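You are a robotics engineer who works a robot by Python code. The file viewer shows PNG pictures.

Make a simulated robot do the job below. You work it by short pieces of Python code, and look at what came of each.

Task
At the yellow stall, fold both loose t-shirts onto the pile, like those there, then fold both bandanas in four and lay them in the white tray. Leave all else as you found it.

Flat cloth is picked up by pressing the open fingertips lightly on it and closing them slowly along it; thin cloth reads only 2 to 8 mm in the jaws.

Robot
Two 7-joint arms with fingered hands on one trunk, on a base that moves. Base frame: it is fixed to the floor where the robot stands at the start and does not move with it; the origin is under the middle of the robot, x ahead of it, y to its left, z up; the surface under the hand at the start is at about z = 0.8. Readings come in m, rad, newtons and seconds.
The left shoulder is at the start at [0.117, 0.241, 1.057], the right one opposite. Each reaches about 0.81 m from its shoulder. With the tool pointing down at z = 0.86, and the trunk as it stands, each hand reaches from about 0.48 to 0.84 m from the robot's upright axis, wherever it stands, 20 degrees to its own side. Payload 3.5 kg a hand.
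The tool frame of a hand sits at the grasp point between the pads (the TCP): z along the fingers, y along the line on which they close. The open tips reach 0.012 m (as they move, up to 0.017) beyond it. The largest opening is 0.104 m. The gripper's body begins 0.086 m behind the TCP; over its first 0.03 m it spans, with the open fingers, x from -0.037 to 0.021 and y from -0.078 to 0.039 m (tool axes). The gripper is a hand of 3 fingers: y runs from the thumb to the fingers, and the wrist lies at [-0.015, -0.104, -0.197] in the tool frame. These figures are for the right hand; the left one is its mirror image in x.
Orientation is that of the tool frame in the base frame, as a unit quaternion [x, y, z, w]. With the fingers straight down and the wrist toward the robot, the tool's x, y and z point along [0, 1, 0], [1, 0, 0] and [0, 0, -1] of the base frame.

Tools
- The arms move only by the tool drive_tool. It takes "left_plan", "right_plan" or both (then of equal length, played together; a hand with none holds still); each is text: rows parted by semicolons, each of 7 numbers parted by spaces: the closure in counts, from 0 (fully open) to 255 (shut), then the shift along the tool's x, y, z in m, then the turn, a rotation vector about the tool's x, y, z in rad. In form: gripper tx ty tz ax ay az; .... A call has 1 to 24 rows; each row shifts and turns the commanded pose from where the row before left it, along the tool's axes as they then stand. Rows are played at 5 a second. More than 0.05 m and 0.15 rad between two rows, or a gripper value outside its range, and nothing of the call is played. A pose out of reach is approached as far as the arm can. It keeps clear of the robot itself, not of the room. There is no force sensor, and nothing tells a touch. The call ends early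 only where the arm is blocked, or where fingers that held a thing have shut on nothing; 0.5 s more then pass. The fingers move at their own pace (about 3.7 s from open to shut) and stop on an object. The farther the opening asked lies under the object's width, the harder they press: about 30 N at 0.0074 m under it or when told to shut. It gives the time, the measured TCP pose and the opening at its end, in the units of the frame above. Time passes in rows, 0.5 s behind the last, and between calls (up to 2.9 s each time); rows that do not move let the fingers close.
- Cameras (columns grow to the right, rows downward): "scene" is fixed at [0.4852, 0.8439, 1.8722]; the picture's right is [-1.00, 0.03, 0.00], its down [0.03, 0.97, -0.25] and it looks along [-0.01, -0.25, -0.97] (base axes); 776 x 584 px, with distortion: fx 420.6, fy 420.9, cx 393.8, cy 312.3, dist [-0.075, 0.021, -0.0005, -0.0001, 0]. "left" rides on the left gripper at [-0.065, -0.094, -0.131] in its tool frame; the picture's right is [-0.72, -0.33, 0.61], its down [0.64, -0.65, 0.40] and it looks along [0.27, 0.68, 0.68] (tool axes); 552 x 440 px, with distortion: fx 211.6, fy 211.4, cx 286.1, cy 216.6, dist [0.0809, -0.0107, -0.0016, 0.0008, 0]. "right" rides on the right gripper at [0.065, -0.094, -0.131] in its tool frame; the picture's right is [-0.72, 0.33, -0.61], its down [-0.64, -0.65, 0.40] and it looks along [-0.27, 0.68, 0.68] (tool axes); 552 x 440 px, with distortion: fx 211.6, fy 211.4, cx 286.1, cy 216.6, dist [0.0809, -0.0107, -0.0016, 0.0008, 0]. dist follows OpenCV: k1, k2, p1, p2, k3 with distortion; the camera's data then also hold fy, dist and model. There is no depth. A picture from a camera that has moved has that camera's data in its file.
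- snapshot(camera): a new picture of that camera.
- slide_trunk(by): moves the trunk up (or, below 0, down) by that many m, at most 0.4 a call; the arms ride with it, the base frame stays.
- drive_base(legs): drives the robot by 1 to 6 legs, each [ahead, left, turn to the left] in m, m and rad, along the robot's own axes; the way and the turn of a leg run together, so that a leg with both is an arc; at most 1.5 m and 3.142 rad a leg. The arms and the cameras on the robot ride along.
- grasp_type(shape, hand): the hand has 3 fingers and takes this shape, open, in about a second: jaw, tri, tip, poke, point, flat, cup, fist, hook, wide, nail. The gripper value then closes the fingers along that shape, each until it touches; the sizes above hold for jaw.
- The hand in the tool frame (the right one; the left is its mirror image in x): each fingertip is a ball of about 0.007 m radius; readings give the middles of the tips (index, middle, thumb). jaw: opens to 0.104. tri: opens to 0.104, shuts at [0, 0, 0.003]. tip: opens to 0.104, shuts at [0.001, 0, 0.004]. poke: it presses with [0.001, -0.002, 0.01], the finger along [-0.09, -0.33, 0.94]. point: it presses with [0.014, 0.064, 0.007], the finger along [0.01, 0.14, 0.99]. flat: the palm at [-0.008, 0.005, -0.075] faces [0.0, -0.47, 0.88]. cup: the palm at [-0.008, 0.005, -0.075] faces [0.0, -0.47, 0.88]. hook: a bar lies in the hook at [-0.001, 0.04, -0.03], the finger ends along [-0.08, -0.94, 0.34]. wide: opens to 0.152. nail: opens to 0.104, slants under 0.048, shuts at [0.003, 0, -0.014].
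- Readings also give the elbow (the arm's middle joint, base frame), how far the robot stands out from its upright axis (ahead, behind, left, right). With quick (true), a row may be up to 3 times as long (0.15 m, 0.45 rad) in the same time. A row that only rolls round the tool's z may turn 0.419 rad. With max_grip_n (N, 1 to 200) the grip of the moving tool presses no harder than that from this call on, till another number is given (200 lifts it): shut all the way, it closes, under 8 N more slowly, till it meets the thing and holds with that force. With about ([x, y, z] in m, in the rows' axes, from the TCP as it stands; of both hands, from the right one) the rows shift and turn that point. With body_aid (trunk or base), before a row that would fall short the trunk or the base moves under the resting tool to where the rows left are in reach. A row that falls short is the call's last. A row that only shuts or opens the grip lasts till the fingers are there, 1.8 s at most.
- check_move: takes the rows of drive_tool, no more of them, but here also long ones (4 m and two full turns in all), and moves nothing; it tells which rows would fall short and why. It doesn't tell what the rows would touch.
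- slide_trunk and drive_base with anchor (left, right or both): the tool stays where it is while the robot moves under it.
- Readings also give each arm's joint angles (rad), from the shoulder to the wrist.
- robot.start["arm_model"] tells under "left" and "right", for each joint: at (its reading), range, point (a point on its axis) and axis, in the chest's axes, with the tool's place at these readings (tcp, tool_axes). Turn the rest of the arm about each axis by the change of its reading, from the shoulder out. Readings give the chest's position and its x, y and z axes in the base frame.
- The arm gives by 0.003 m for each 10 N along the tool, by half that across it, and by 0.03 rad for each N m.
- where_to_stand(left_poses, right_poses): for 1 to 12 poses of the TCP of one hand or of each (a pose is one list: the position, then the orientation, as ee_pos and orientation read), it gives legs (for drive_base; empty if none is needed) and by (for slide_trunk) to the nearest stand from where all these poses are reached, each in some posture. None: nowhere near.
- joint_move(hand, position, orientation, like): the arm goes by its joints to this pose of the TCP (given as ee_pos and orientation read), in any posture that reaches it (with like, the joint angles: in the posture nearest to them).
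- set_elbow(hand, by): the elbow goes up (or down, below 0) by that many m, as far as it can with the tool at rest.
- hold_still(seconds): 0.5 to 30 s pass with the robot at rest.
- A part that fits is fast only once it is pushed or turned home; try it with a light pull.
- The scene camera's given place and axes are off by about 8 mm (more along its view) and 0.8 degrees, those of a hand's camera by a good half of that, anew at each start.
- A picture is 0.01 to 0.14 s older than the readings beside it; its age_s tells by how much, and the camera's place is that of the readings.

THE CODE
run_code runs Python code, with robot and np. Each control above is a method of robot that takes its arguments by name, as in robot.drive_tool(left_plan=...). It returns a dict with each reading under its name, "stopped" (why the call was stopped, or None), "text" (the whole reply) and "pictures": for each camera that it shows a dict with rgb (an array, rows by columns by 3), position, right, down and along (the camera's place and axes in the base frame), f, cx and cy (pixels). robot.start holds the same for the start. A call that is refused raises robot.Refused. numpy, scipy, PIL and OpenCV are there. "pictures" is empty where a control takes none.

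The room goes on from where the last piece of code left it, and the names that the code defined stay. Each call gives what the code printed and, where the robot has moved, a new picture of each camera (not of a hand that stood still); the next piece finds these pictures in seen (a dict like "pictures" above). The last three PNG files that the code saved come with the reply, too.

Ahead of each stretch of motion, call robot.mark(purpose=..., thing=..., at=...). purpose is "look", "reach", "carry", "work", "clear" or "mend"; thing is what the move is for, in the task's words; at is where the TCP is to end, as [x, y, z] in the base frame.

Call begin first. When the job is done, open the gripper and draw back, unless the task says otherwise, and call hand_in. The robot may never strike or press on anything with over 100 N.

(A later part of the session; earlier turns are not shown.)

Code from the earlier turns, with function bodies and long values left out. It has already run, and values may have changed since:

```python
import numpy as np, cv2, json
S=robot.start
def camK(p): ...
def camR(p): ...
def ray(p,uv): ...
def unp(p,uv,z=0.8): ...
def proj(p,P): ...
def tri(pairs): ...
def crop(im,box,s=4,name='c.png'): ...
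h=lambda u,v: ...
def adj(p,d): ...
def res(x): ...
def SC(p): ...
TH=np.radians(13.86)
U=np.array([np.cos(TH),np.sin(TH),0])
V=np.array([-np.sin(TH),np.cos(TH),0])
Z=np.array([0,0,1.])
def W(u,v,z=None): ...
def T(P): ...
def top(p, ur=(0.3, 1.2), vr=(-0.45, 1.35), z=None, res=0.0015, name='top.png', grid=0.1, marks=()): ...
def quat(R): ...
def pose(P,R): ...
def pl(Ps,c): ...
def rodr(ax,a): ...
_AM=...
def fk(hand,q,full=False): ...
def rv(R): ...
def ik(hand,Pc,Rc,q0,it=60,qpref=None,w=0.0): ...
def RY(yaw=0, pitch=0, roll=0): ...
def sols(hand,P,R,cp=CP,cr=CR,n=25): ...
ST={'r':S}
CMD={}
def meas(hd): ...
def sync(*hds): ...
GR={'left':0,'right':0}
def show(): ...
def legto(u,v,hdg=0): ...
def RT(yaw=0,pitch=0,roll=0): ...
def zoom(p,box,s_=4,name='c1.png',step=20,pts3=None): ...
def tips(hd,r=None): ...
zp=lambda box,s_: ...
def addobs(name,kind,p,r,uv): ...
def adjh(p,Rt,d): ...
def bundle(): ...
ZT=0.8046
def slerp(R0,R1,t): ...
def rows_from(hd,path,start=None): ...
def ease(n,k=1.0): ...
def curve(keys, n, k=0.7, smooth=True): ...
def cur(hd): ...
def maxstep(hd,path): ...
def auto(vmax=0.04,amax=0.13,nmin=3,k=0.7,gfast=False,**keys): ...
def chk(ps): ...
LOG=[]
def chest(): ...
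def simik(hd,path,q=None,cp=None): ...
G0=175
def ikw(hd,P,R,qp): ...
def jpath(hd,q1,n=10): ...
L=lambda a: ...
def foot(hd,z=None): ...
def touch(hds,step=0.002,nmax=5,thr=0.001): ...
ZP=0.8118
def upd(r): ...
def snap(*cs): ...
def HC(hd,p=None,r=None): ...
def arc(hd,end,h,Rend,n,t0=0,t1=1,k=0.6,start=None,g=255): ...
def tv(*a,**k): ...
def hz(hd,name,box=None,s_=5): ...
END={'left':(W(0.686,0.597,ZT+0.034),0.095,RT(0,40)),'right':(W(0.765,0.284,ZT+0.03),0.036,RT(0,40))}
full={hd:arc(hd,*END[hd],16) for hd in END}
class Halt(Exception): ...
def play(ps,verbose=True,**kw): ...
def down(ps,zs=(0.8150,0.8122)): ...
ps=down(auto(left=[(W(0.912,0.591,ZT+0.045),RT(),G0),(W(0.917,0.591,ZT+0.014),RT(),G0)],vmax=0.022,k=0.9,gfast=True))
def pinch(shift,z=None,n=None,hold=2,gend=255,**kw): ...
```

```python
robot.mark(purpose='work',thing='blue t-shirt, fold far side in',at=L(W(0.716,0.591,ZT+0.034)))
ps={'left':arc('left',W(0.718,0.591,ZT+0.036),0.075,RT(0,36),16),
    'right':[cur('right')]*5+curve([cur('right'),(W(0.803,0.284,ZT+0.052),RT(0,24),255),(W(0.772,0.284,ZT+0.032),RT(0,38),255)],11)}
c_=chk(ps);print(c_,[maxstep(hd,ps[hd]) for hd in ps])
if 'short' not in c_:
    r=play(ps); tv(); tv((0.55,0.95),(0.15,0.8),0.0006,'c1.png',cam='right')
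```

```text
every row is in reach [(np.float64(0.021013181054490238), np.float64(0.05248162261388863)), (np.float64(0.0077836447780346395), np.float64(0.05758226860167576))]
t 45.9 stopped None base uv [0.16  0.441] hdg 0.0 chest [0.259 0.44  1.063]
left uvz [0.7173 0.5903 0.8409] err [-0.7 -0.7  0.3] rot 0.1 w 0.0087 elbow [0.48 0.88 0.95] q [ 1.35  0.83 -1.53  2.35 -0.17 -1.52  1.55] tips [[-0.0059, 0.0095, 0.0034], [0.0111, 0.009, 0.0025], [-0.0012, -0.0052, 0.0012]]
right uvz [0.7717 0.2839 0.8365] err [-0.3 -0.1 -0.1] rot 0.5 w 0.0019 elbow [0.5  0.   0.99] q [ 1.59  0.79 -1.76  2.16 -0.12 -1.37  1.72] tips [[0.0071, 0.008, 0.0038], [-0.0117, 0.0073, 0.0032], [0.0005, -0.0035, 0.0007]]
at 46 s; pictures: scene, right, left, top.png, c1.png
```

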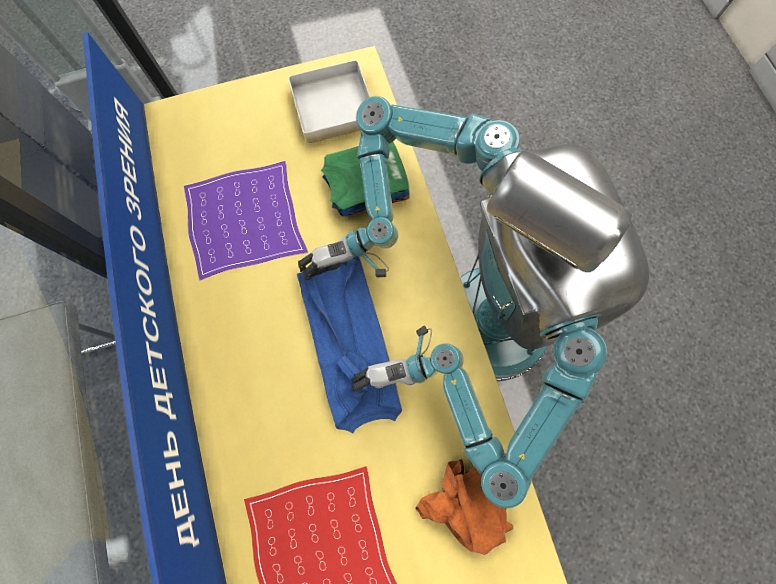

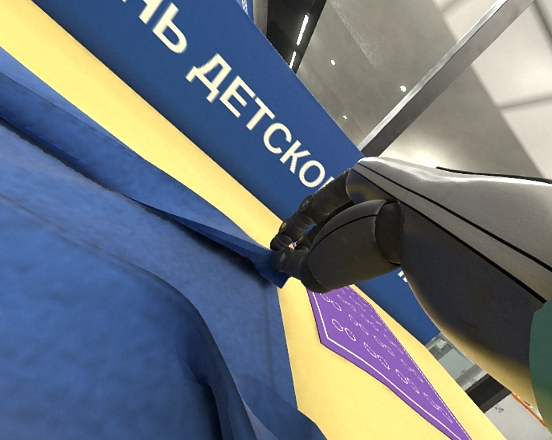

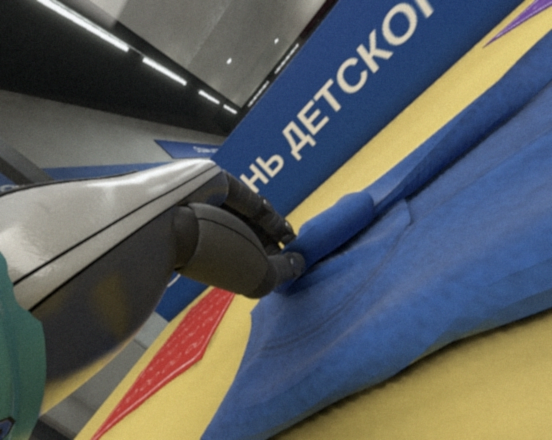

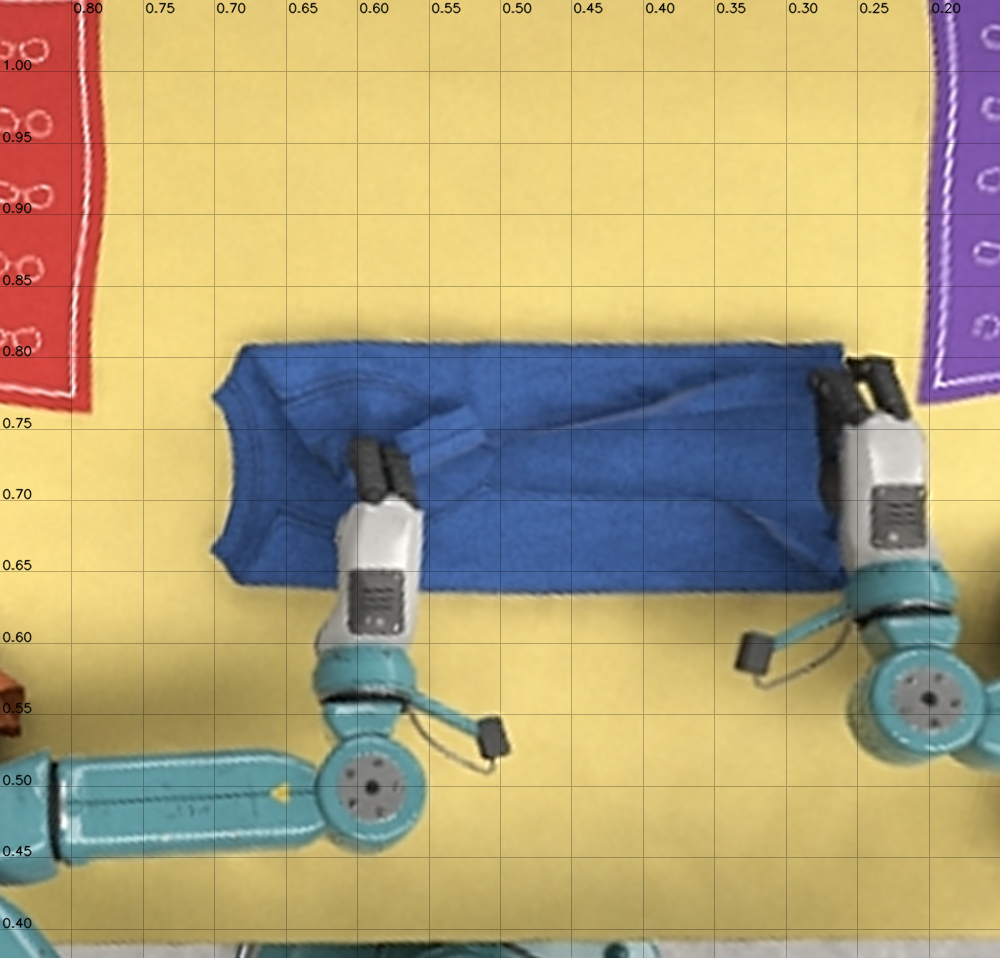

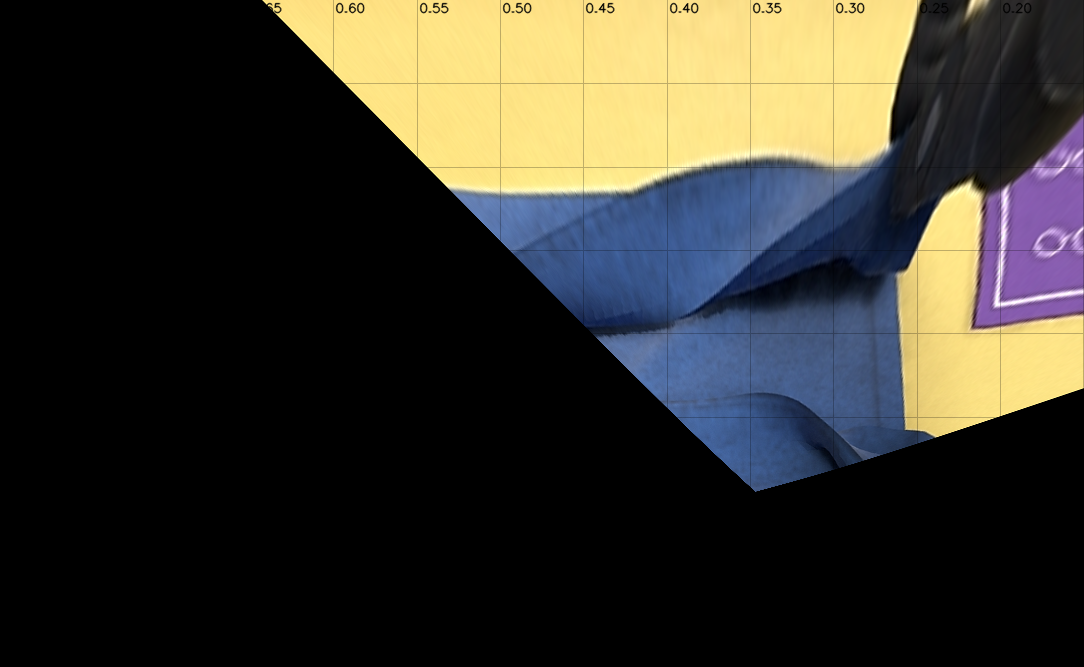

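```python
robot.mark(purpose='clear',thing='blue t-shirt',at=L(W(0.66,0.591,ZT+0.07)))
ps={}
for hd,du,zs in(('left',-0.002,0.030),('right',-0.008,0.024)):
    P,R=CMD[hd]; P1_=P+du*U-0.006*Z; p=[(P+(P1_-P)*0.5,R,255),(P1_,R,255)]
    for i in range(1,6): p.append((P1_+R[:,1]*0.0015*i,R,255-17*i))
    Pe=p[-1][0]; u_,v_,_=T(Pe)
    p+=curve([p[-1],(W(u_+0.002,v_,ZT+zs+0.004),RT(0,10),165),(W(u_-0.025,v_,ZT+zs),RT(0,-5),165),(W(u_-0.06,v_,ZT+zs+0.004),RT(0,-10),165),(W(u_-0.075,v_,ZT+0.07),RT(0,-5),165)],15,k=0.3)
    ps[hd]=p
c_=chk(ps);print(c_,[maxstep(hd,ps[hd]) for hd in ps])
if 'short' not in c_:
    r=play(ps); tv()
```

```text
every row is in reach [(np.float64(0.022343571033922514), np.float64(0.07513913857238903)), (np.float64(0.023763386217421294), np.float64(0.07931873602617029))]
t 50.8 stopped None base uv [0.16  0.441] hdg 0.0 chest [0.259 0.44  1.062]
left uvz [0.6461 0.591  0.8746] err [-1.  0.  0.] rot 0.1 w 0.0365 elbow [0.51 0.87 1.02] q [ 1.65  0.79 -1.26  2.3   1.02 -1.71  1.39] tips [[-0.006, 0.0247, 0.0039], [0.0108, 0.0263, 0.0033], [0.0006, -0.026, 0.0027]]
right uvz [0.6954 0.2834 0.8748] err [ 0.5 -0.6  0.2] rot 0.4 w 0.0361 elbow [0.51 0.01 1.08] q [ 1.92  0.79 -1.58  2.1   1.1  -1.44  1.34] tips [[0.0057, 0.0251, 0.0034], [-0.0103, 0.0251, 0.0038], [0.0003, -0.0261, 0.0022]]
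at 51 s; pictures: scene, right, left, top.png
```

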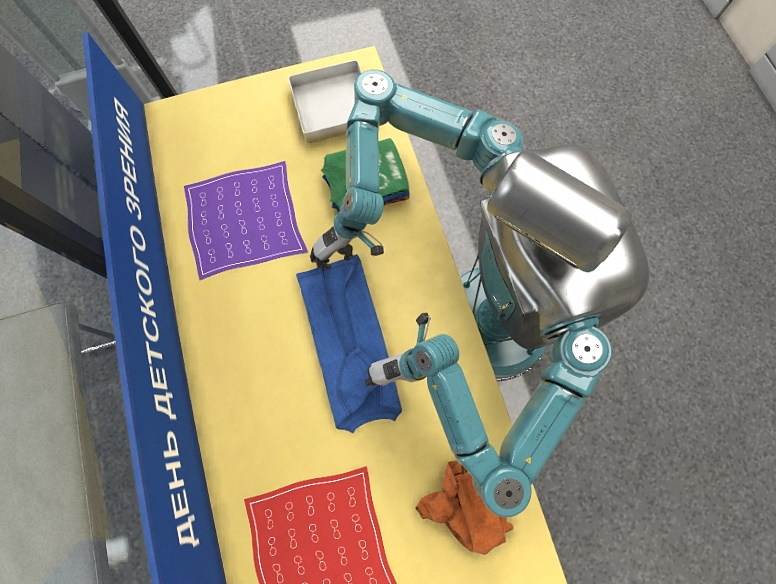

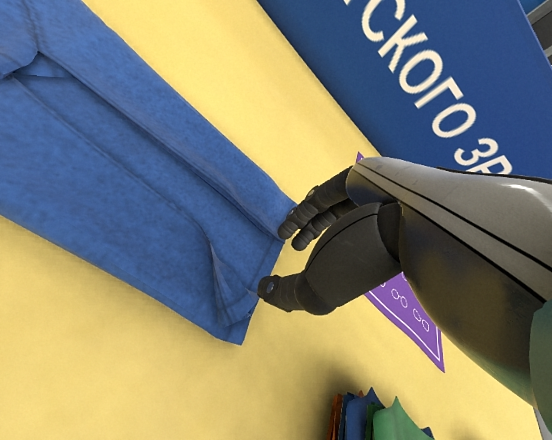

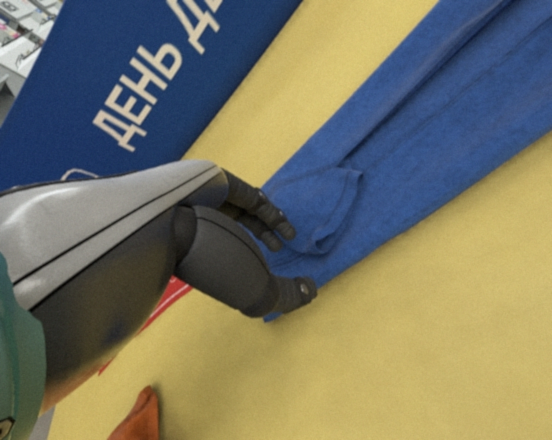

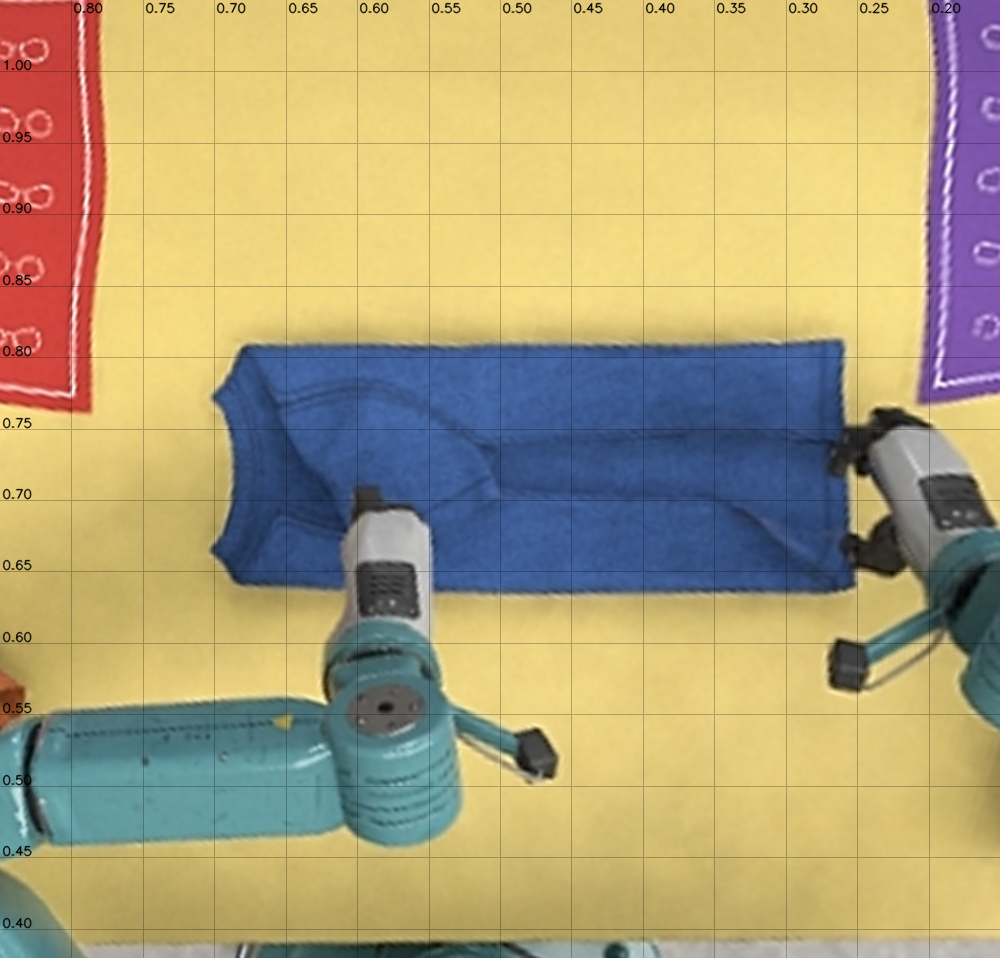

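```python
CH0=np.array([0.0985,0,1.0625]); CR0=rodr([0,1,0],np.arcsin(0.2705))
def chest_at(u,v,hdg):
    Rz=rodr(Z,TH+np.radians(hdg)); return W(u,v,0)+Rz@CH0, Rz@CR0
def segd(a,b,c_,d):
    t=np.linspace(0,1,7)[:,None]; A=a+(b-a)*t; B=c_+(d-c_)*t
    return np.linalg.norm(A[:,None]-B[None],axis=2).min()
def caps(hd,q,cp,cr):
    P,R,ax,p=fk(hd,q,True); P=cp+cr@P;R=cr@R;p=cp+p@cr.T; m=1 if hd=='right' else -1
    t=lambda x,y,z:P+R@np.array([m*x,y,z])
    return [(t(0,0,0),t(-0.002,0.01,-0.06),0.028),(t(-0.008,0.0,-0.08),t(-0.012,-0.07,-0.16),0.036),(t(0.065,-0.094,-0.131),t(0.02,-0.085,-0.165),0.02),(p[5],p[5],0.05),(p[5],p[3],0.042),(p[3],p[1],0.048)]
def armgap(ql,qr,cp,cr):
    return min(segd(a,b,c_,d)-r1-r2 for a,b,r1 in caps('left',ql,cp,cr) for c_,d,r2 in caps('right',qr,cp,cr))
def torsogap(hd,q,cp,cr):
    m=9
    for a,b,r_ in caps(hd,q,cp,cr)[:5]:
        for t in np.linspace(0,1,5):
            x=cr.T@(a+(b-a)*t-cp); d=np.maximum(np.abs(x-np.array([-0.01,0,-0.12]))-np.array([0.11,0.15,0.25]),0); m=min(m,np.linalg.norm(d)-r_)
    return m
def simpair(base,ps,q0=None):
    cp,cr=chest_at(*base); q={hd:np.array(ST['r'][hd+'_joint angles']) for hd in('left','right')} if q0 is None else dict(q0)
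    n=len(next(iter(ps.values()))); E={hd:0 for hd in ps}; gap=9; low=9; mar=9; tg=9; dq=0
    for i in range(n):
        for hd in ps:
            P,R,g=ps[hd][i]; qo=q[hd]; q[hd],e=ik(hd,cr.T@(P-cp),cr.T@R,q[hd],it=15); E[hd]=max(E[hd],e); dq=max(dq,np.abs(q[hd]-qo).max())
            rng=_AM[hd]['rng']; mar=min(mar,(q[hd]-rng[:,0]).min(),(rng[:,1]-q[hd]).min())
            low=min(low,min(min(a[2],b[2])-r_ for a,b,r_ in caps(hd,q[hd],cp,cr)[2:])); tg=min(tg,torsogap(hd,q[hd],cp,cr))
        gap=min(gap,armgap(q['left'],q['right'],cp,cr))
    return dict(eL=round(float(E.get('left',0)),4),eR=round(float(E.get('right',0)),4),gap=round(float(gap),3),low=round(float(low-ZT),3),mar=round(float(mar),2),tg=round(float(tg),3),dq=round(float(dq),2)),q
def cur_at(base,hd,q=None):
    cp,cr=chest_at(*base); P,R=fk(hd,np.array(ST['r'][hd+'_joint angles']) if q is None else q); return (cp+cr@P,cr@R,GR[hd])
def RS(yaw,pitch=0,splay=0,roll=0):
    # pair frame: yaw, then pitch about the pair's cross axis, then own splay (yaw about tool z) and roll
    return RT(yaw,pitch)@rodr([0,1,0],np.radians(roll))@rodr([0,0,1],-np.radians(splay))
def seq(base,keys,n=5,q0=None):
    out={}
    for hd,ks in keys.items():
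        ks=[cur_at(base,hd,None if q0 is None else q0[hd])]+ks; p=[]
        for a,b in zip(ks[:-1],ks[1:]): p+=curve([a,b],n,k=0)
        out[hd]=p
    return out
for base in [(0.16,0.44,0),(0.16,0.55,0),(0.15,0.55,-15),(0.15,0.65,-15),(0.14,0.65,-30),(0.14,0.75,-30)]:
  for sl,sr in[(-15,30),(0,40)]:
    keys={'left':[(W(0.785,0.28,ZT+0.06),RS(-90,0,sl),0),(W(0.785,0.28,ZT+0.01),RS(-90,0,sl),0),(W(0.785,0.48,ZT+0.2),RS(-90,15,sl),0),(W(0.785,0.66,ZT+0.04),RS(-90,30,sl),0),(W(0.785,0.49,ZT+0.01),RS(-90,0,sl),0)],
          'right':[(W(0.66,0.28,ZT+0.06),RS(-90,0,sr),0),(W(0.66,0.28,ZT+0.01),RS(-90,0,sr),0),(W(0.66,0.48,ZT+0.2),RS(-90,15,sr),0),(W(0.66,0.66,ZT+0.04),RS(-90,30,sr),0),(W(0.66,0.49,ZT+0.01),RS(-90,0,sr),0)]}
    print(base,sl,sr,simpair(base,seq(base,keys))[0])
print(T(RS(-90,0,30)[:,1]))
```

```text
(0.16, 0.44, 0) -15 30 {'eL': 0.076, 'eR': 1.2786, 'gap': 0.004, 'low': -0.27, 'mar': 0.02, 'tg': -0.03, 'dq': 2.75}
(0.16, 0.44, 0) 0 40 {'eL': 0.624, 'eR': 0.373, 'gap': -0.023, 'low': 0.059, 'mar': 0.02, 'tg': 0.078, 'dq': 0.81}
(0.16, 0.55, 0) -15 30 {'eL': 0.2023, 'eR': 0.2323, 'gap': -0.032, 'low': 0.08, 'mar': 0.02, 'tg': 0.086, 'dq': 1.04}
(0.16, 0.55, 0) 0 40 {'eL': 0.201, 'eR': 0.2028, 'gap': -0.018, 'low': 0.085, 'mar': 0.02, 'tg': 0.096, 'dq': 0.73}
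(0.15, 0.55, -15) -15 30 {'eL': 0.6903, 'eR': 0.3751, 'gap': -0.002, 'low': 0.064, 'mar': 0.02, 'tg': 0.075, 'dq': 0.88}
(0.15, 0.55, -15) 0 40 {'eL': 0.8338, 'eR': 0.352, 'gap': 0.01, 'low': 0.065, 'mar': 0.02, 'tg': 0.075, 'dq': 1.16}
(0.15, 0.65, -15) -15 30 {'eL': 0.7058, 'eR': 0.2237, 'gap': -0.027, 'low': 0.082, 'mar': 0.02, 'tg': 0.075, 'dq': 0.87}
(0.15, 0.65, -15) 0 40 {'eL': 0.0819, 'eR': 0.1951, 'gap': -0.002, 'low': 0.081, 'mar': 0.02, 'tg': 0.105, 'dq': 0.83}
(0.14, 0.65, -30) -15 30 {'eL': 0.8038, 'eR': 0.3671, 'gap': 0.005, 'low': 0.056, 'mar': 0.02, 'tg': 0.075, 'dq': 1.35}
(0.14, 0.65, -30) 0 40 {'eL': 0.0246, 'eR': 0.3448, 'gap': 0.01, 'low': 0.052, 'mar': 0.02, 'tg': 0.099, 'dq': 0.9}
(0.14, 0.75, -30) -15 30 {'eL': 0.786, 'eR': 0.2323, 'gap': -0.002, 'low': 0.065, 'mar': 0.02, 'tg': 0.075, 'dq': 1.28}
(0.14, 0.75, -30) 0 40 {'eL': 0.1079, 'eR': 0.2041, 'gap': -0.003, 'low': 0.062, 'mar': 0.02, 'tg': 0.119, 'dq': 0.88}
[ 0.5       -0.8660254  0.       ]
at 51 s; pictures: none, as the robot has not moved
```

```python
def RW(yaw,lean=0,leandir=0):
    # hand with given yaw, then fingers leaned by 'lean' deg toward table direction leandir (deg from +u)
    d=np.cos(np.radians(leandir))*U+np.sin(np.radians(leandir))*V
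    return rodr(np.cross(d,Z),np.radians(lean))@RT(yaw)
print(T(RW(-90,25,0)[:,2]).round(2))
def tiltv(R,a): return rodr(np.cross(-V,Z),np.radians(a))@R  # fingers lean toward -v
for base in [(0.16,0.44,0),(0.16,0.52,0),(0.16,0.58,0),(0.16,0.58,-12)]:
  for ll,yr in[(15,90),(25,90),(20,70)]:
    RL=RW(-90,ll,0);RR=RW(yr,5,0)
    keys={'left':[(W(0.785,0.28,ZT+0.06),RL,0),(W(0.785,0.28,ZT+0.01),RL,0),(W(0.785,0.48,ZT+0.2),tiltv(RL,15),0),(W(0.785,0.65,ZT+0.04),tiltv(RL,30),0)],
          'right':[(W(0.66,0.28,ZT+0.06),RR,0),(W(0.66,0.28,ZT+0.01),RR,0),(W(0.66,0.48,ZT+0.2),tiltv(RR,15),0),(W(0.66,0.65,ZT+0.04),tiltv(RR,30),0)]}
    print('fold',base,ll,yr,simpair(base,seq(base,keys))[0])
for base in [(0.16,0.52,0),(0.16,0.6,0),(0.16,0.6,-12),(0.15,0.66,-25)]:
  for ll,yr,lr in[(15,-30,15),(20,-45,20),(20,-60,25),(20,-75,30),(25,-90,35)]:
    RL=RW(-90,ll,0);RR=RW(yr,lr,0)
    keys={'left':[(W(0.785,0.49,ZT+0.06),RL,0),(W(0.785,0.49,ZT+0.01),RL,0)],
          'right':[(W(0.66,0.49,ZT+0.06),RR,0),(W(0.66,0.49,ZT+0.01),RR,0)]}
    ps=seq(base,keys); o,q=simpair(base,ps); o2,_=simpair(base,{h_:p[-3:] for h_,p in ps.items()},q)
    print('pick',base,ll,yr,lr,o2,q['right'].round(1))
```

```text
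[ 0.42 -0.   -0.91]
fold (0.16, 0.44, 0) 15 90 {'eL': 0.0003, 'eR': 0.1126, 'gap': 0.011, 'low': 0.068, 'mar': 0.02, 'tg': 0.123, 'dq': 0.67}
fold (0.16, 0.44, 0) 25 90 {'eL': 0.0002, 'eR': 0.1126, 'gap': -0.002, 'low': 0.052, 'mar': 0.02, 'tg': 0.123, 'dq': 0.61}
fold (0.16, 0.44, 0) 20 70 {'eL': 0.0003, 'eR': 0.1227, 'gap': 0.015, 'low': 0.06, 'mar': 0.02, 'tg': 0.119, 'dq': 0.64}
fold (0.16, 0.52, 0) 15 90 {'eL': 0.7982, 'eR': 0.0002, 'gap': -0.028, 'low': 0.094, 'mar': 0.02, 'tg': 0.075, 'dq': 1.07}
fold (0.16, 0.52, 0) 25 90 {'eL': 0.0688, 'eR': 0.0002, 'gap': 0.018, 'low': 0.052, 'mar': 0.02, 'tg': 0.135, 'dq': 0.82}
fold (0.16, 0.52, 0) 20 70 {'eL': 0.1427, 'eR': 0.0002, 'gap': 0.025, 'low': 0.06, 'mar': 0.02, 'tg': 0.135, 'dq': 0.82}
fold (0.16, 0.58, 0) 15 90 {'eL': 0.791, 'eR': 0.0001, 'gap': 0.008, 'low': 0.082, 'mar': 0.02, 'tg': 0.076, 'dq': 1.05}
fold (0.16, 0.58, 0) 25 90 {'eL': 0.8473, 'eR': 0.0001, 'gap': 0.018, 'low': 0.088, 'mar': 0.02, 'tg': 0.075, 'dq': 1.29}
fold (0.16, 0.58, 0) 20 70 {'eL': 0.2469, 'eR': 0.0002, 'gap': 0.025, 'low': 0.06, 'mar': 0.02, 'tg': 0.137, 'dq': 0.93}
fold (0.16, 0.58, -12) 15 90 {'eL': 0.8525, 'eR': 0.04, 'gap': -0.014, 'low': 0.096, 'mar': 0.02, 'tg': 0.075, 'dq': 1.49}
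fold (0.16, 0.58, -12) 25 90 {'eL': 0.0003, 'eR': 0.04, 'gap': 0.007, 'low': 0.052, 'mar': 0.02, 'tg': 0.128, 'dq': 0.65}
fold (0.16, 0.58, -12) 20 70 {'eL': 0.0002, 'eR': 0.0039, 'gap': 0.028, 'low': 0.06, 'mar': 0.02, 'tg': 0.121, 'dq': 0.73}
pick (0.16, 0.52, 0) 15 -30 15 {'eL': 0.0001, 'eR': 0.0001, 'gap': 0.058, 'low': 0.1, 'mar': 0.05, 'tg': 0.113, 'dq': 0.04} [ 1.8  0.1 -1.8  2.   0.8 -1.9  2.4]
pick (0.16, 0.52, 0) 20 -45 20 {'eL': 0.0001, 'eR': 0.0001, 'gap': 0.047, 'low': 0.091, 'mar': 0.04, 'tg': 0.114, 'dq': 0.04} [ 1.9  0.  -1.9  2.   1.  -1.9  2.8]
pick (0.16, 0.52, 0) 20 -60 25 {'eL': 0.0001, 'eR': 0.0276, 'gap': 0.037, 'low': 0.091, 'mar': 0.02, 'tg': 0.12, 'dq': 0.06} [ 1.9 -0.  -1.9  1.9  1.  -2.   3. ]
pick (0.16, 0.52, 0) 20 -75 30 {'eL': 0.0001, 'eR': 0.1015, 'gap': 0.043, 'low': 0.091, 'mar': 0.02, 'tg': 0.12, 'dq': 0.09} [ 1.8 -0.  -1.8  1.8  1.  -2.   3. ]
pick (0.16, 0.52, 0) 25 -90 35 {'eL': 0.0001, 'eR': 0.1926, 'gap': 0.03, 'low': 0.081, 'mar': 0.02, 'tg': 0.102, 'dq': 0.11} [ 1.5 -0.  -1.6  1.9  0.7 -2.   3. ]
pick (0.16, 0.6, 0) 15 -30 15 {'eL': 0.0001, 'eR': 0.0002, 'gap': 0.058, 'low': 0.1, 'mar': 0.04, 'tg': 0.113, 'dq': 0.05} [ 1.8  0.4 -1.8  2.3  0.7 -1.9  2.3]
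pick (0.16, 0.6, 0) 20 -45 20 {'eL': 0.0001, 'eR': 0.0002, 'gap': 0.047, 'low': 0.091, 'mar': 0.04, 'tg': 0.114, 'dq': 0.05} [ 1.9  0.3 -2.   2.2  0.9 -2.   2.8]
pick (0.16, 0.6, 0) 20 -60 25 {'eL': 0.0001, 'eR': 0.0278, 'gap': 0.037, 'low': 0.091, 'mar': 0.02, 'tg': 0.12, 'dq': 0.07} [ 1.9  0.2 -2.   2.1  0.9 -2.   3. ]
pick (0.16, 0.6, 0) 20 -75 30 {'eL': 0.0001, 'eR': 0.1044, 'gap': 0.045, 'low': 0.091, 'mar': 0.02, 'tg': 0.119, 'dq': 0.09} [ 1.8  0.2 -1.8  2.1  0.9 -2.   3. ]
pick (0.16, 0.6, 0) 25 -90 35 {'eL': 0.0001, 'eR': 0.1938, 'gap': 0.033, 'low': 0.081, 'mar': 0.02, 'tg': 0.102, 'dq': 0.12} [ 1.5  0.2 -1.6  2.1  0.7 -2.   3. ]
pick (0.16, 0.6, -12) 15 -30 15 {'eL': 0.0001, 'eR': 0.0002, 'gap': 0.058, 'low': 0.1, 'mar': 0.15, 'tg': 0.12, 'dq': 0.04} [ 1.8  0.2 -1.8  2.   0.6 -1.8  2.2]
pick (0.16, 0.6, -12) 20 -45 20 {'eL': 0.0001, 'eR': 0.0001, 'gap': 0.047, 'low': 0.091, 'mar': 0.04, 'tg': 0.116, 'dq': 0.04} [ 1.8  0.1 -1.8  2.   0.7 -1.9  2.5]
pick (0.16, 0.6, -12) 20 -60 25 {'eL': 0.0001, 'eR': 0.0001, 'gap': 0.032, 'low': 0.091, 'mar': 0.04, 'tg': 0.118, 'dq': 0.04} [ 1.9 -0.  -1.9  1.9  0.9 -1.9  2.9]
pick (0.16, 0.6, -12) 20 -75 30 {'eL': 0.0001, 'eR': 0.0399, 'gap': 0.026, 'low': 0.091, 'mar': 0.02, 'tg': 0.122, 'dq': 0.07} [ 1.8 -0.  -1.8  1.8  0.9 -2.   3. ]
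pick (0.16, 0.6, -12) 25 -90 35 {'eL': 0.0001, 'eR': 0.1116, 'gap': 0.028, 'low': 0.081, 'mar': 0.02, 'tg': 0.118, 'dq': 0.09} [ 1.6 -0.  -1.6  1.8  0.7 -2.   3. ]
pick (0.15, 0.66, -25) 15 -30 15 {'eL': 0.0001, 'eR': 0.0002, 'gap': 0.058, 'low': 0.1, 'mar': 0.38, 'tg': 0.143, 'dq': 0.04} [ 1.8  0.1 -1.8  1.9  0.6 -1.6  2. ]
pick (0.15, 0.66, -25) 20 -45 20 {'eL': 0.0001, 'eR': 0.0001, 'gap': 0.047, 'low': 0.091, 'mar': 0.22, 'tg': 0.135, 'dq': 0.04} [ 1.7  0.  -1.8  1.8  0.6 -1.8  2.3]
pick (0.15, 0.66, -25) 20 -60 25 {'eL': 0.0001, 'eR': 0.0001, 'gap': 0.032, 'low': 0.091, 'mar': 0.09, 'tg': 0.132, 'dq': 0.04} [ 1.7 -0.1 -1.8  1.8  0.6 -1.9  2.5]
pick (0.15, 0.66, -25) 20 -75 30 {'eL': 0.0001, 'eR': 0.0001, 'gap': 0.022, 'low': 0.091, 'mar': 0.05, 'tg': 0.133, 'dq': 0.04} [ 1.7 -0.1 -1.8  1.7  0.7 -1.9  2.8]
pick (0.15, 0.66, -25) 25 -90 35 {'eL': 0.0002, 'eR': 0.0127, 'gap': 0.014, 'low': 0.081, 'mar': 0.02, 'tg': 0.137, 'dq': 0.06} [ 1.7 -0.1 -1.7  1.6  0.7 -2.   3. ]
at 51 s; pictures: none, as the robot has not moved
```

```python
def RH(hd,a):  # hem hands, leaned a deg toward -v
    return tiltv(RW(-90,18,0),a) if hd=='left' else tiltv(RW(80,5,0),a)
UH={'left':0.786,'right':0.661}
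def foldkeys():
    k={}
    for hd in UH:
        u=UH[hd]
        k[hd]=[(W(u,0.285,ZT+0.06),RH(hd,-4),0),(W(u,0.285,ZT+0.012),RH(hd,-4),0),(W(u,0.47,ZT+0.17),RH(hd,15),0),(W(u,0.63,ZT+0.04),RH(hd,32),0),(W(u,0.70,ZT+0.04),RH(hd,0),0)]
    return k
def RP(hd,a): return tiltv(RW(-95,18,0),a) if hd=='left' else tiltv(RW(-55,20,0),a)
for base in [(0.16,0.56,-10),(0.16,0.58,-12),(0.16,0.59,-12),(0.16,0.6,-12),(0.155,0.62,-15)]:
    o,q=simpair(base,seq(base,foldkeys()));print(base,o)
    keys={hd:[(W(UH[hd],0.49,ZT+0.06),RP(hd,-15),0),(W(UH[hd],0.49,ZT+0.01),RP(hd,-15),0)] for hd in UH}
    keys['right']=[(W(0.62,0.52,ZT+0.08),RW(10,10,0),0)]+keys['right']; keys['left']=[(W(0.80,0.62,ZT+0.08),RP('left',0),0)]+keys['left']
    o,q=simpair(base,seq(base,keys,q0=q),q);print('   pick',o,q['right'].round(1),q['left'].round(1))
```

```text
(0.16, 0.56, -10) {'eL': 0.04, 'eR': 0.002, 'gap': 0.032, 'low': 0.059, 'mar': 0.02, 'tg': 0.123, 'dq': 0.84}
   pick {'eL': 0.0001, 'eR': 0.0002, 'gap': 0.039, 'low': 0.119, 'mar': 0.07, 'tg': 0.078, 'dq': 0.56} [ 1.7  0.1 -1.7  2.   0.8 -1.9  2.8] [ 1.7  0.3 -1.4  1.3  1.4 -1.2 -0.6]
(0.16, 0.58, -12) {'eL': 0.0672, 'eR': 0.0001, 'gap': 0.033, 'low': 0.059, 'mar': 0.02, 'tg': 0.124, 'dq': 0.92}
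   pick {'eL': 0.0001, 'eR': 0.0002, 'gap': 0.039, 'low': 0.119, 'mar': 0.09, 'tg': 0.082, 'dq': 0.55} [ 1.7  0.1 -1.7  2.   0.8 -1.9  2.7] [ 1.7  0.3 -1.4  1.3  1.4 -1.2 -0.6]
(0.16, 0.59, -12) {'eL': 0.1228, 'eR': 0.0001, 'gap': 0.033, 'low': 0.059, 'mar': 0.02, 'tg': 0.128, 'dq': 0.92}
   pick {'eL': 0.0001, 'eR': 0.0002, 'gap': 0.039, 'low': 0.119, 'mar': 0.08, 'tg': 0.084, 'dq': 0.54} [ 1.7  0.2 -1.7  2.   0.8 -1.9  2.7] [ 1.7  0.3 -1.4  1.3  1.4 -1.2 -0.6]
(0.16, 0.6, -12) {'eL': 0.1415, 'eR': 0.0001, 'gap': 0.033, 'low': 0.059, 'mar': 0.02, 'tg': 0.132, 'dq': 1.02}
   pick {'eL': 0.0001, 'eR': 0.0002, 'gap': 0.039, 'low': 0.119, 'mar': 0.08, 'tg': 0.086, 'dq': 0.53} [ 1.7  0.2 -1.7  2.   0.7 -1.9  2.7] [ 1.7  0.2 -1.4  1.3  1.3 -1.2 -0.6]
(0.155, 0.62, -15) {'eL': 0.0932, 'eR': 0.0001, 'gap': 0.033, 'low': 0.059, 'mar': 0.02, 'tg': 0.13, 'dq': 0.89}
   pick {'eL': 0.0001, 'eR': 0.0002, 'gap': 0.039, 'low': 0.119, 'mar': 0.14, 'tg': 0.097, 'dq': 0.51} [ 1.7  0.2 -1.7  2.   0.7 -1.8  2.6] [ 1.8  0.3 -1.5  1.2  1.4 -1.1 -0.5]
at 51 s; pictures: none, as the robot has not moved
```

```python
import itertools
for yl,ll,yr,lr in [(-75,18,80,8),(-75,20,70,8),(-80,22,75,12)]:
  def RH(hd,a): return tiltv(RW(yl,ll,0),a) if hd=='left' else tiltv(RW(yr,lr,0),a)
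  for base in [(0.16,0.53,-5),(0.16,0.55,-5),(0.16,0.55,-10),(0.16,0.57,-10)]:
    ps=seq(base,foldkeys());o,q=simpair(base,ps)
    print(yl,ll,yr,lr,base,o)
```

```text
-75 18 80 8 (0.16, 0.53, -5) {'eL': 0.0003, 'eR': 0.0003, 'gap': 0.021, 'low': 0.064, 'mar': 0.07, 'tg': 0.127, 'dq': 0.58}
-75 18 80 8 (0.16, 0.55, -5) {'eL': 0.0601, 'eR': 0.0001, 'gap': 0.021, 'low': 0.064, 'mar': 0.02, 'tg': 0.134, 'dq': 0.72}
-75 18 80 8 (0.16, 0.55, -10) {'eL': 0.0003, 'eR': 0.013, 'gap': 0.021, 'low': 0.064, 'mar': 0.02, 'tg': 0.123, 'dq': 0.55}
-75 18 80 8 (0.16, 0.57, -10) {'eL': 0.0002, 'eR': 0.0001, 'gap': 0.021, 'low': 0.064, 'mar': 0.06, 'tg': 0.127, 'dq': 0.62}
-75 20 70 8 (0.16, 0.53, -5) {'eL': 0.0003, 'eR': 0.0003, 'gap': 0.022, 'low': 0.06, 'mar': 0.08, 'tg': 0.128, 'dq': 0.55}
-75 20 70 8 (0.16, 0.55, -5) {'eL': 0.0396, 'eR': 0.0002, 'gap': 0.022, 'low': 0.06, 'mar': 0.02, 'tg': 0.134, 'dq': 0.67}
-75 20 70 8 (0.16, 0.55, -10) {'eL': 0.0003, 'eR': 0.0022, 'gap': 0.022, 'low': 0.06, 'mar': 0.02, 'tg': 0.12, 'dq': 0.51}
-75 20 70 8 (0.16, 0.57, -10) {'eL': 0.0002, 'eR': 0.0002, 'gap': 0.022, 'low': 0.06, 'mar': 0.08, 'tg': 0.127, 'dq': 0.57}
-80 22 75 12 (0.16, 0.53, -5) {'eL': 0.0003, 'eR': 0.0002, 'gap': 0.029, 'low': 0.054, 'mar': 0.09, 'tg': 0.128, 'dq': 0.6}
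-80 22 75 12 (0.16, 0.55, -5) {'eL': 0.0436, 'eR': 0.0002, 'gap': 0.029, 'low': 0.054, 'mar': 0.02, 'tg': 0.134, 'dq': 0.69}
-80 22 75 12 (0.16, 0.55, -10) {'eL': 0.0003, 'eR': 0.0002, 'gap': 0.029, 'low': 0.054, 'mar': 0.03, 'tg': 0.12, 'dq': 0.55}
-80 22 75 12 (0.16, 0.57, -10) {'eL': 0.0002, 'eR': 0.0003, 'gap': 0.029, 'low': 0.054, 'mar': 0.08, 'tg': 0.127, 'dq': 0.59}
at 51 s; pictures: none, as the robot has not moved
```

```python
def RH(hd,a): return tiltv(RW(-80,22,0),a) if hd=='left' else tiltv(RW(75,12,0),a)
robot.mark(purpose='reach',thing='blue t-shirt, hem',at=L(W(0.786,0.286,ZT+0.012)))
r=upd(robot.drive_base(legs=[legto(0.16,0.565,-10)])); sync(); show()
def base_now():
    b=ST['r']['robot x, y, heading']; t=T([b[0],b[1],0]); return (t[0],t[1],np.degrees(b[2]-TH))
ps=auto(left=[(W(0.79,0.45,ZT+0.085),RH('left',0),G0),(W(0.784,0.287,ZT+0.045),RH('left',-4),G0)],right=[(W(0.66,0.27,ZT+0.075),RW(45,8,0),G0),(W(0.661,0.279,ZT+0.045),RH('right',-4),G0)],gfast=True)
o,q=simpair(base_now(),ps); c_=chk(ps);print(o,c_,len(ps['left']))
if 'short' not in c_ and o['gap']>0.01:
    r=play(ps)
    snap('left','right')
    zoom(HC('right'),(170,130,420,360),4,'c1.png',pts3=np.r_[tips('right'),foot('right',ZT+0.007)])
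    zoom(HC('left'),(170,130,420,360),4,'c2.png',pts3=np.r_[tips('left'),foot('left',ZT+0.007)])
    print(T(tips('left')).round(3),T(tips('right')).round(3))
```

```text
t 52.3 stopped None base uv [0.162 0.56 ] hdg -9.8 chest [0.258 0.546 1.062]
left uvz [0.6655 0.6271 0.8747] err [0. 0. 0.] rot 0.0 w 0.0365 elbow [0.58 0.93 1.02] q [ 1.65  0.79 -1.26  2.29  1.02 -1.7   1.38] tips [[-0.006, 0.0247, 0.0039], [0.0108, 0.0263, 0.0033], [0.0006, -0.026, 0.0027]]
right uvz [0.6598 0.3157 0.8748] err [0. 0. 0.] rot 0.0 w 0.0361 elbow [0.43 0.07 1.08] q [ 1.92  0.79 -1.58  2.1   1.11 -1.44  1.34] tips [[0.0057, 0.0251, 0.0034], [-0.0103, 0.0251, 0.0038], [0.0003, -0.0261, 0.0022]]
{'eL': 0.0002, 'eR': 0.0003, 'gap': 0.033, 'low': 0.122, 'mar': 0.16, 'tg': 0.139, 'dq': 0.18} every row is in reach 20
t 56.9 stopped None base uv [0.162 0.56 ] hdg -9.8 chest [0.258 0.546 1.063]
left uvz [0.784  0.2874 0.8494] err [-0.   0.4 -0.2] rot 0.2 w 0.0334 elbow [0.58 0.63 1.03] q [ 1.76 -0.25 -1.47  0.79  1.2  -0.89 -0.26] tips [[-0.0053, 0.0231, 0.0035], [0.0107, 0.0238, 0.0041], [0.0002, -0.0233, 0.0036]]
right uvz [0.6611 0.2791 0.8499] err [0.1 0.1 0.3] rot 0.2 w 0.0304 elbow [0.36 0.03 1.03] q [ 1.7   1.06 -1.46  1.82  1.96 -0.9  -0.94] tips [[0.0056, 0.0235, 0.004], [-0.0112, 0.023, 0.0036], [0.0, -0.024, 0.0028]]
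[[0.784 0.264 0.844]
 [0.799 0.266 0.85 ]
 [0.782 0.311 0.846]] [[0.663 0.303 0.848]
 [0.678 0.298 0.851]
 [0.656 0.256 0.844]]
at 57 s; pictures: scene, right, left, c1.png, c2.png
```

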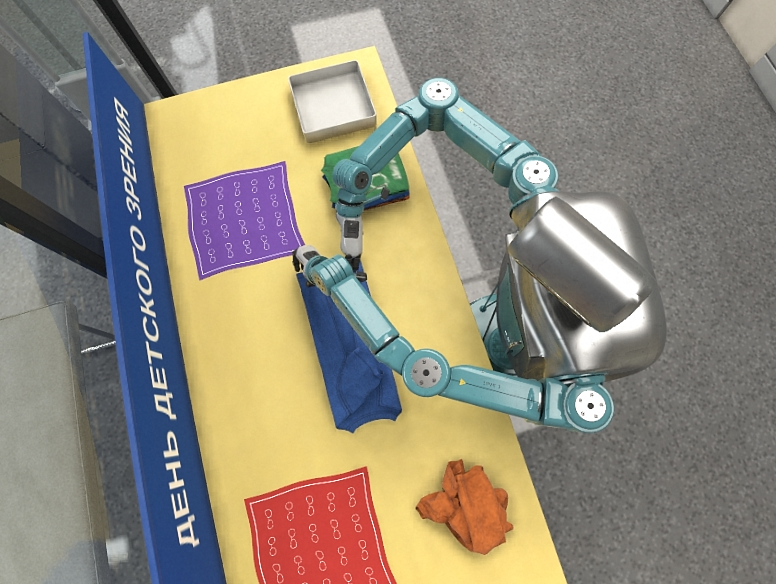

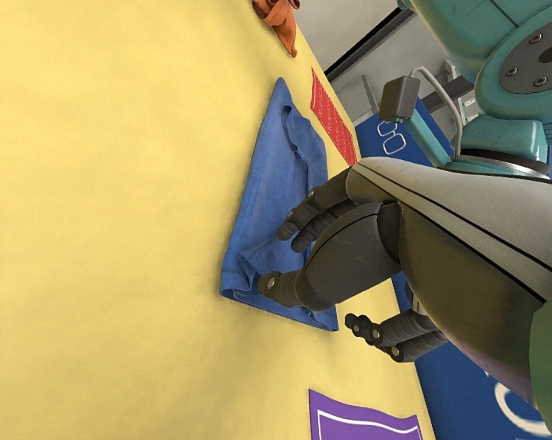

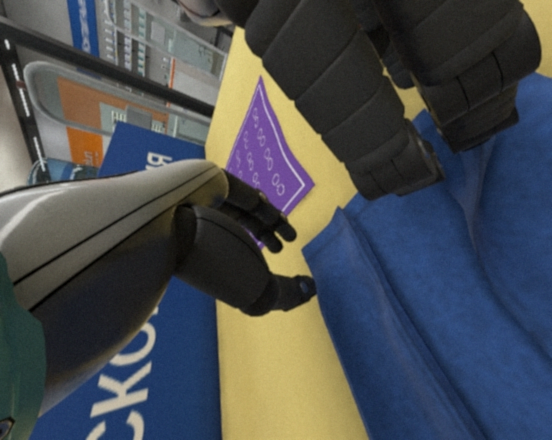

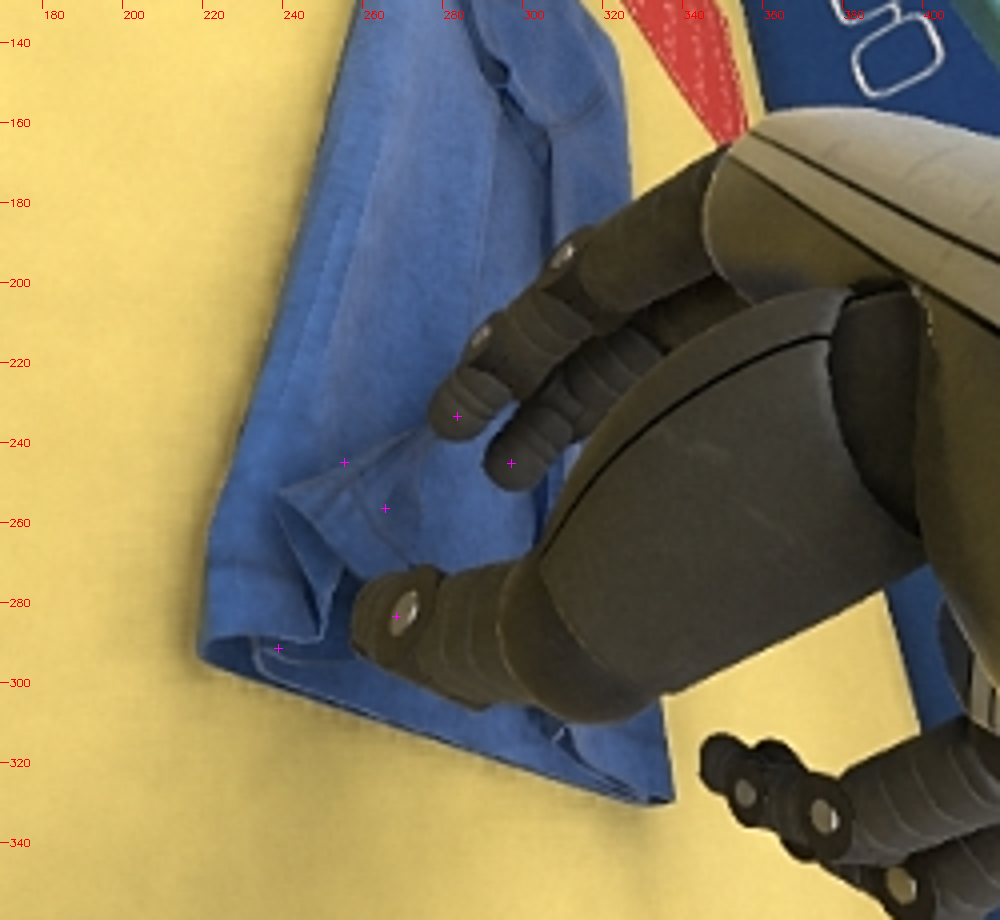

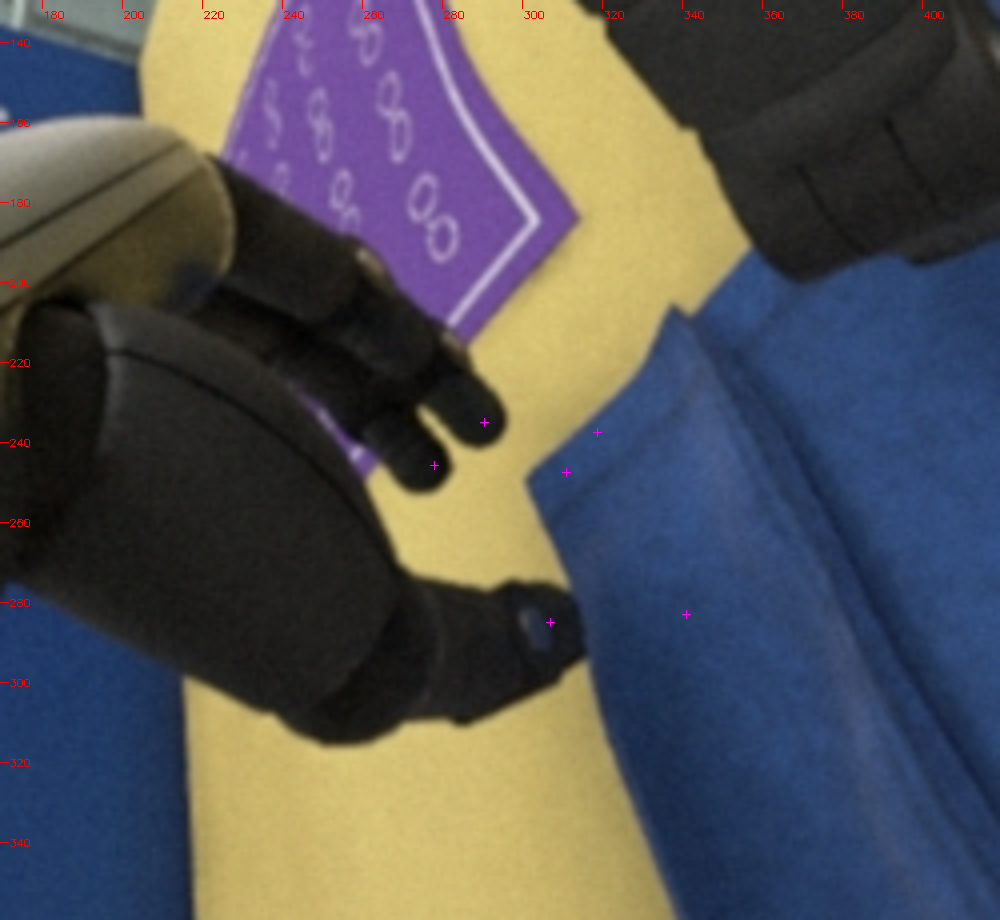

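```python
ps=down(auto(left=[(W(0.785,0.286,0.821),RH('left',-4),G0)],right=[(W(0.660,0.281,0.821),RH('right',-4),G0)],vmax=0.012,k=0.9),zs=(0.8175,0.8148))
r=play(ps)
robot.mark(purpose='work',thing='blue t-shirt, fold in half',at=L(W(0.785,0.63,ZT+0.04)))
r=pinch({'left':-0.012,'right':0.012},z=0.8138,max_grip_n=14)
hz('left','c1.png'); hz('right','c2.png')
```

```text
t 58.6 stopped None base uv [0.162 0.56 ] hdg -9.8 chest [0.257 0.546 1.062]
left uvz [0.7847 0.2855 0.8173] err [-0.3 -0.5  2.5] rot 0.4 w 0.0334 elbow [0.58 0.63 1.02] q [ 1.7  -0.26 -1.49  0.75  1.16 -0.83 -0.27] tips [[-0.0053, 0.0231, 0.0035], [0.0107, 0.0238, 0.0041], [0.0002, -0.0233, 0.0036]]
right uvz [0.6596 0.2812 0.8171] err [-0.4  0.2  2.3] rot 0.2 w 0.0346 elbow [0.36 0.03 1.03] q [ 1.66  1.05 -1.52  1.82  1.94 -0.83 -0.98] tips [[0.0056, 0.0235, 0.004], [-0.0112, 0.023, 0.0036], [-0.0013, -0.0243, 0.0028]]
t 60.8 stopped None base uv [0.162 0.56 ] hdg -9.8 chest [0.257 0.546 1.062]
left uvz [0.7826 0.2971 0.8162] err [-0.4 -0.8  2.4] rot 0.3 w 0.0101 elbow [0.59 0.64 1.01] q [ 1.69 -0.2  -1.5   0.86  1.13 -0.85 -0.22] tips [[-0.0053, 0.01, 0.0035], [0.0109, 0.0087, 0.0018], [-0.0016, -0.0045, 0.0001]]
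right uvz [0.6628 0.2927 0.8149] err [-0.2  0.2  1.1] rot 0.2 w 0.0116 elbow [0.37 0.04 1.02] q [ 1.66  1.02 -1.52  1.82  1.91 -0.81 -0.94] tips [[0.0062, 0.0088, 0.0026], [-0.0097, 0.0103, 0.0029], [0.0022, -0.0061, 0.0002]]
at 61 s; pictures: scene, right, left, c1.png, c2.png
```

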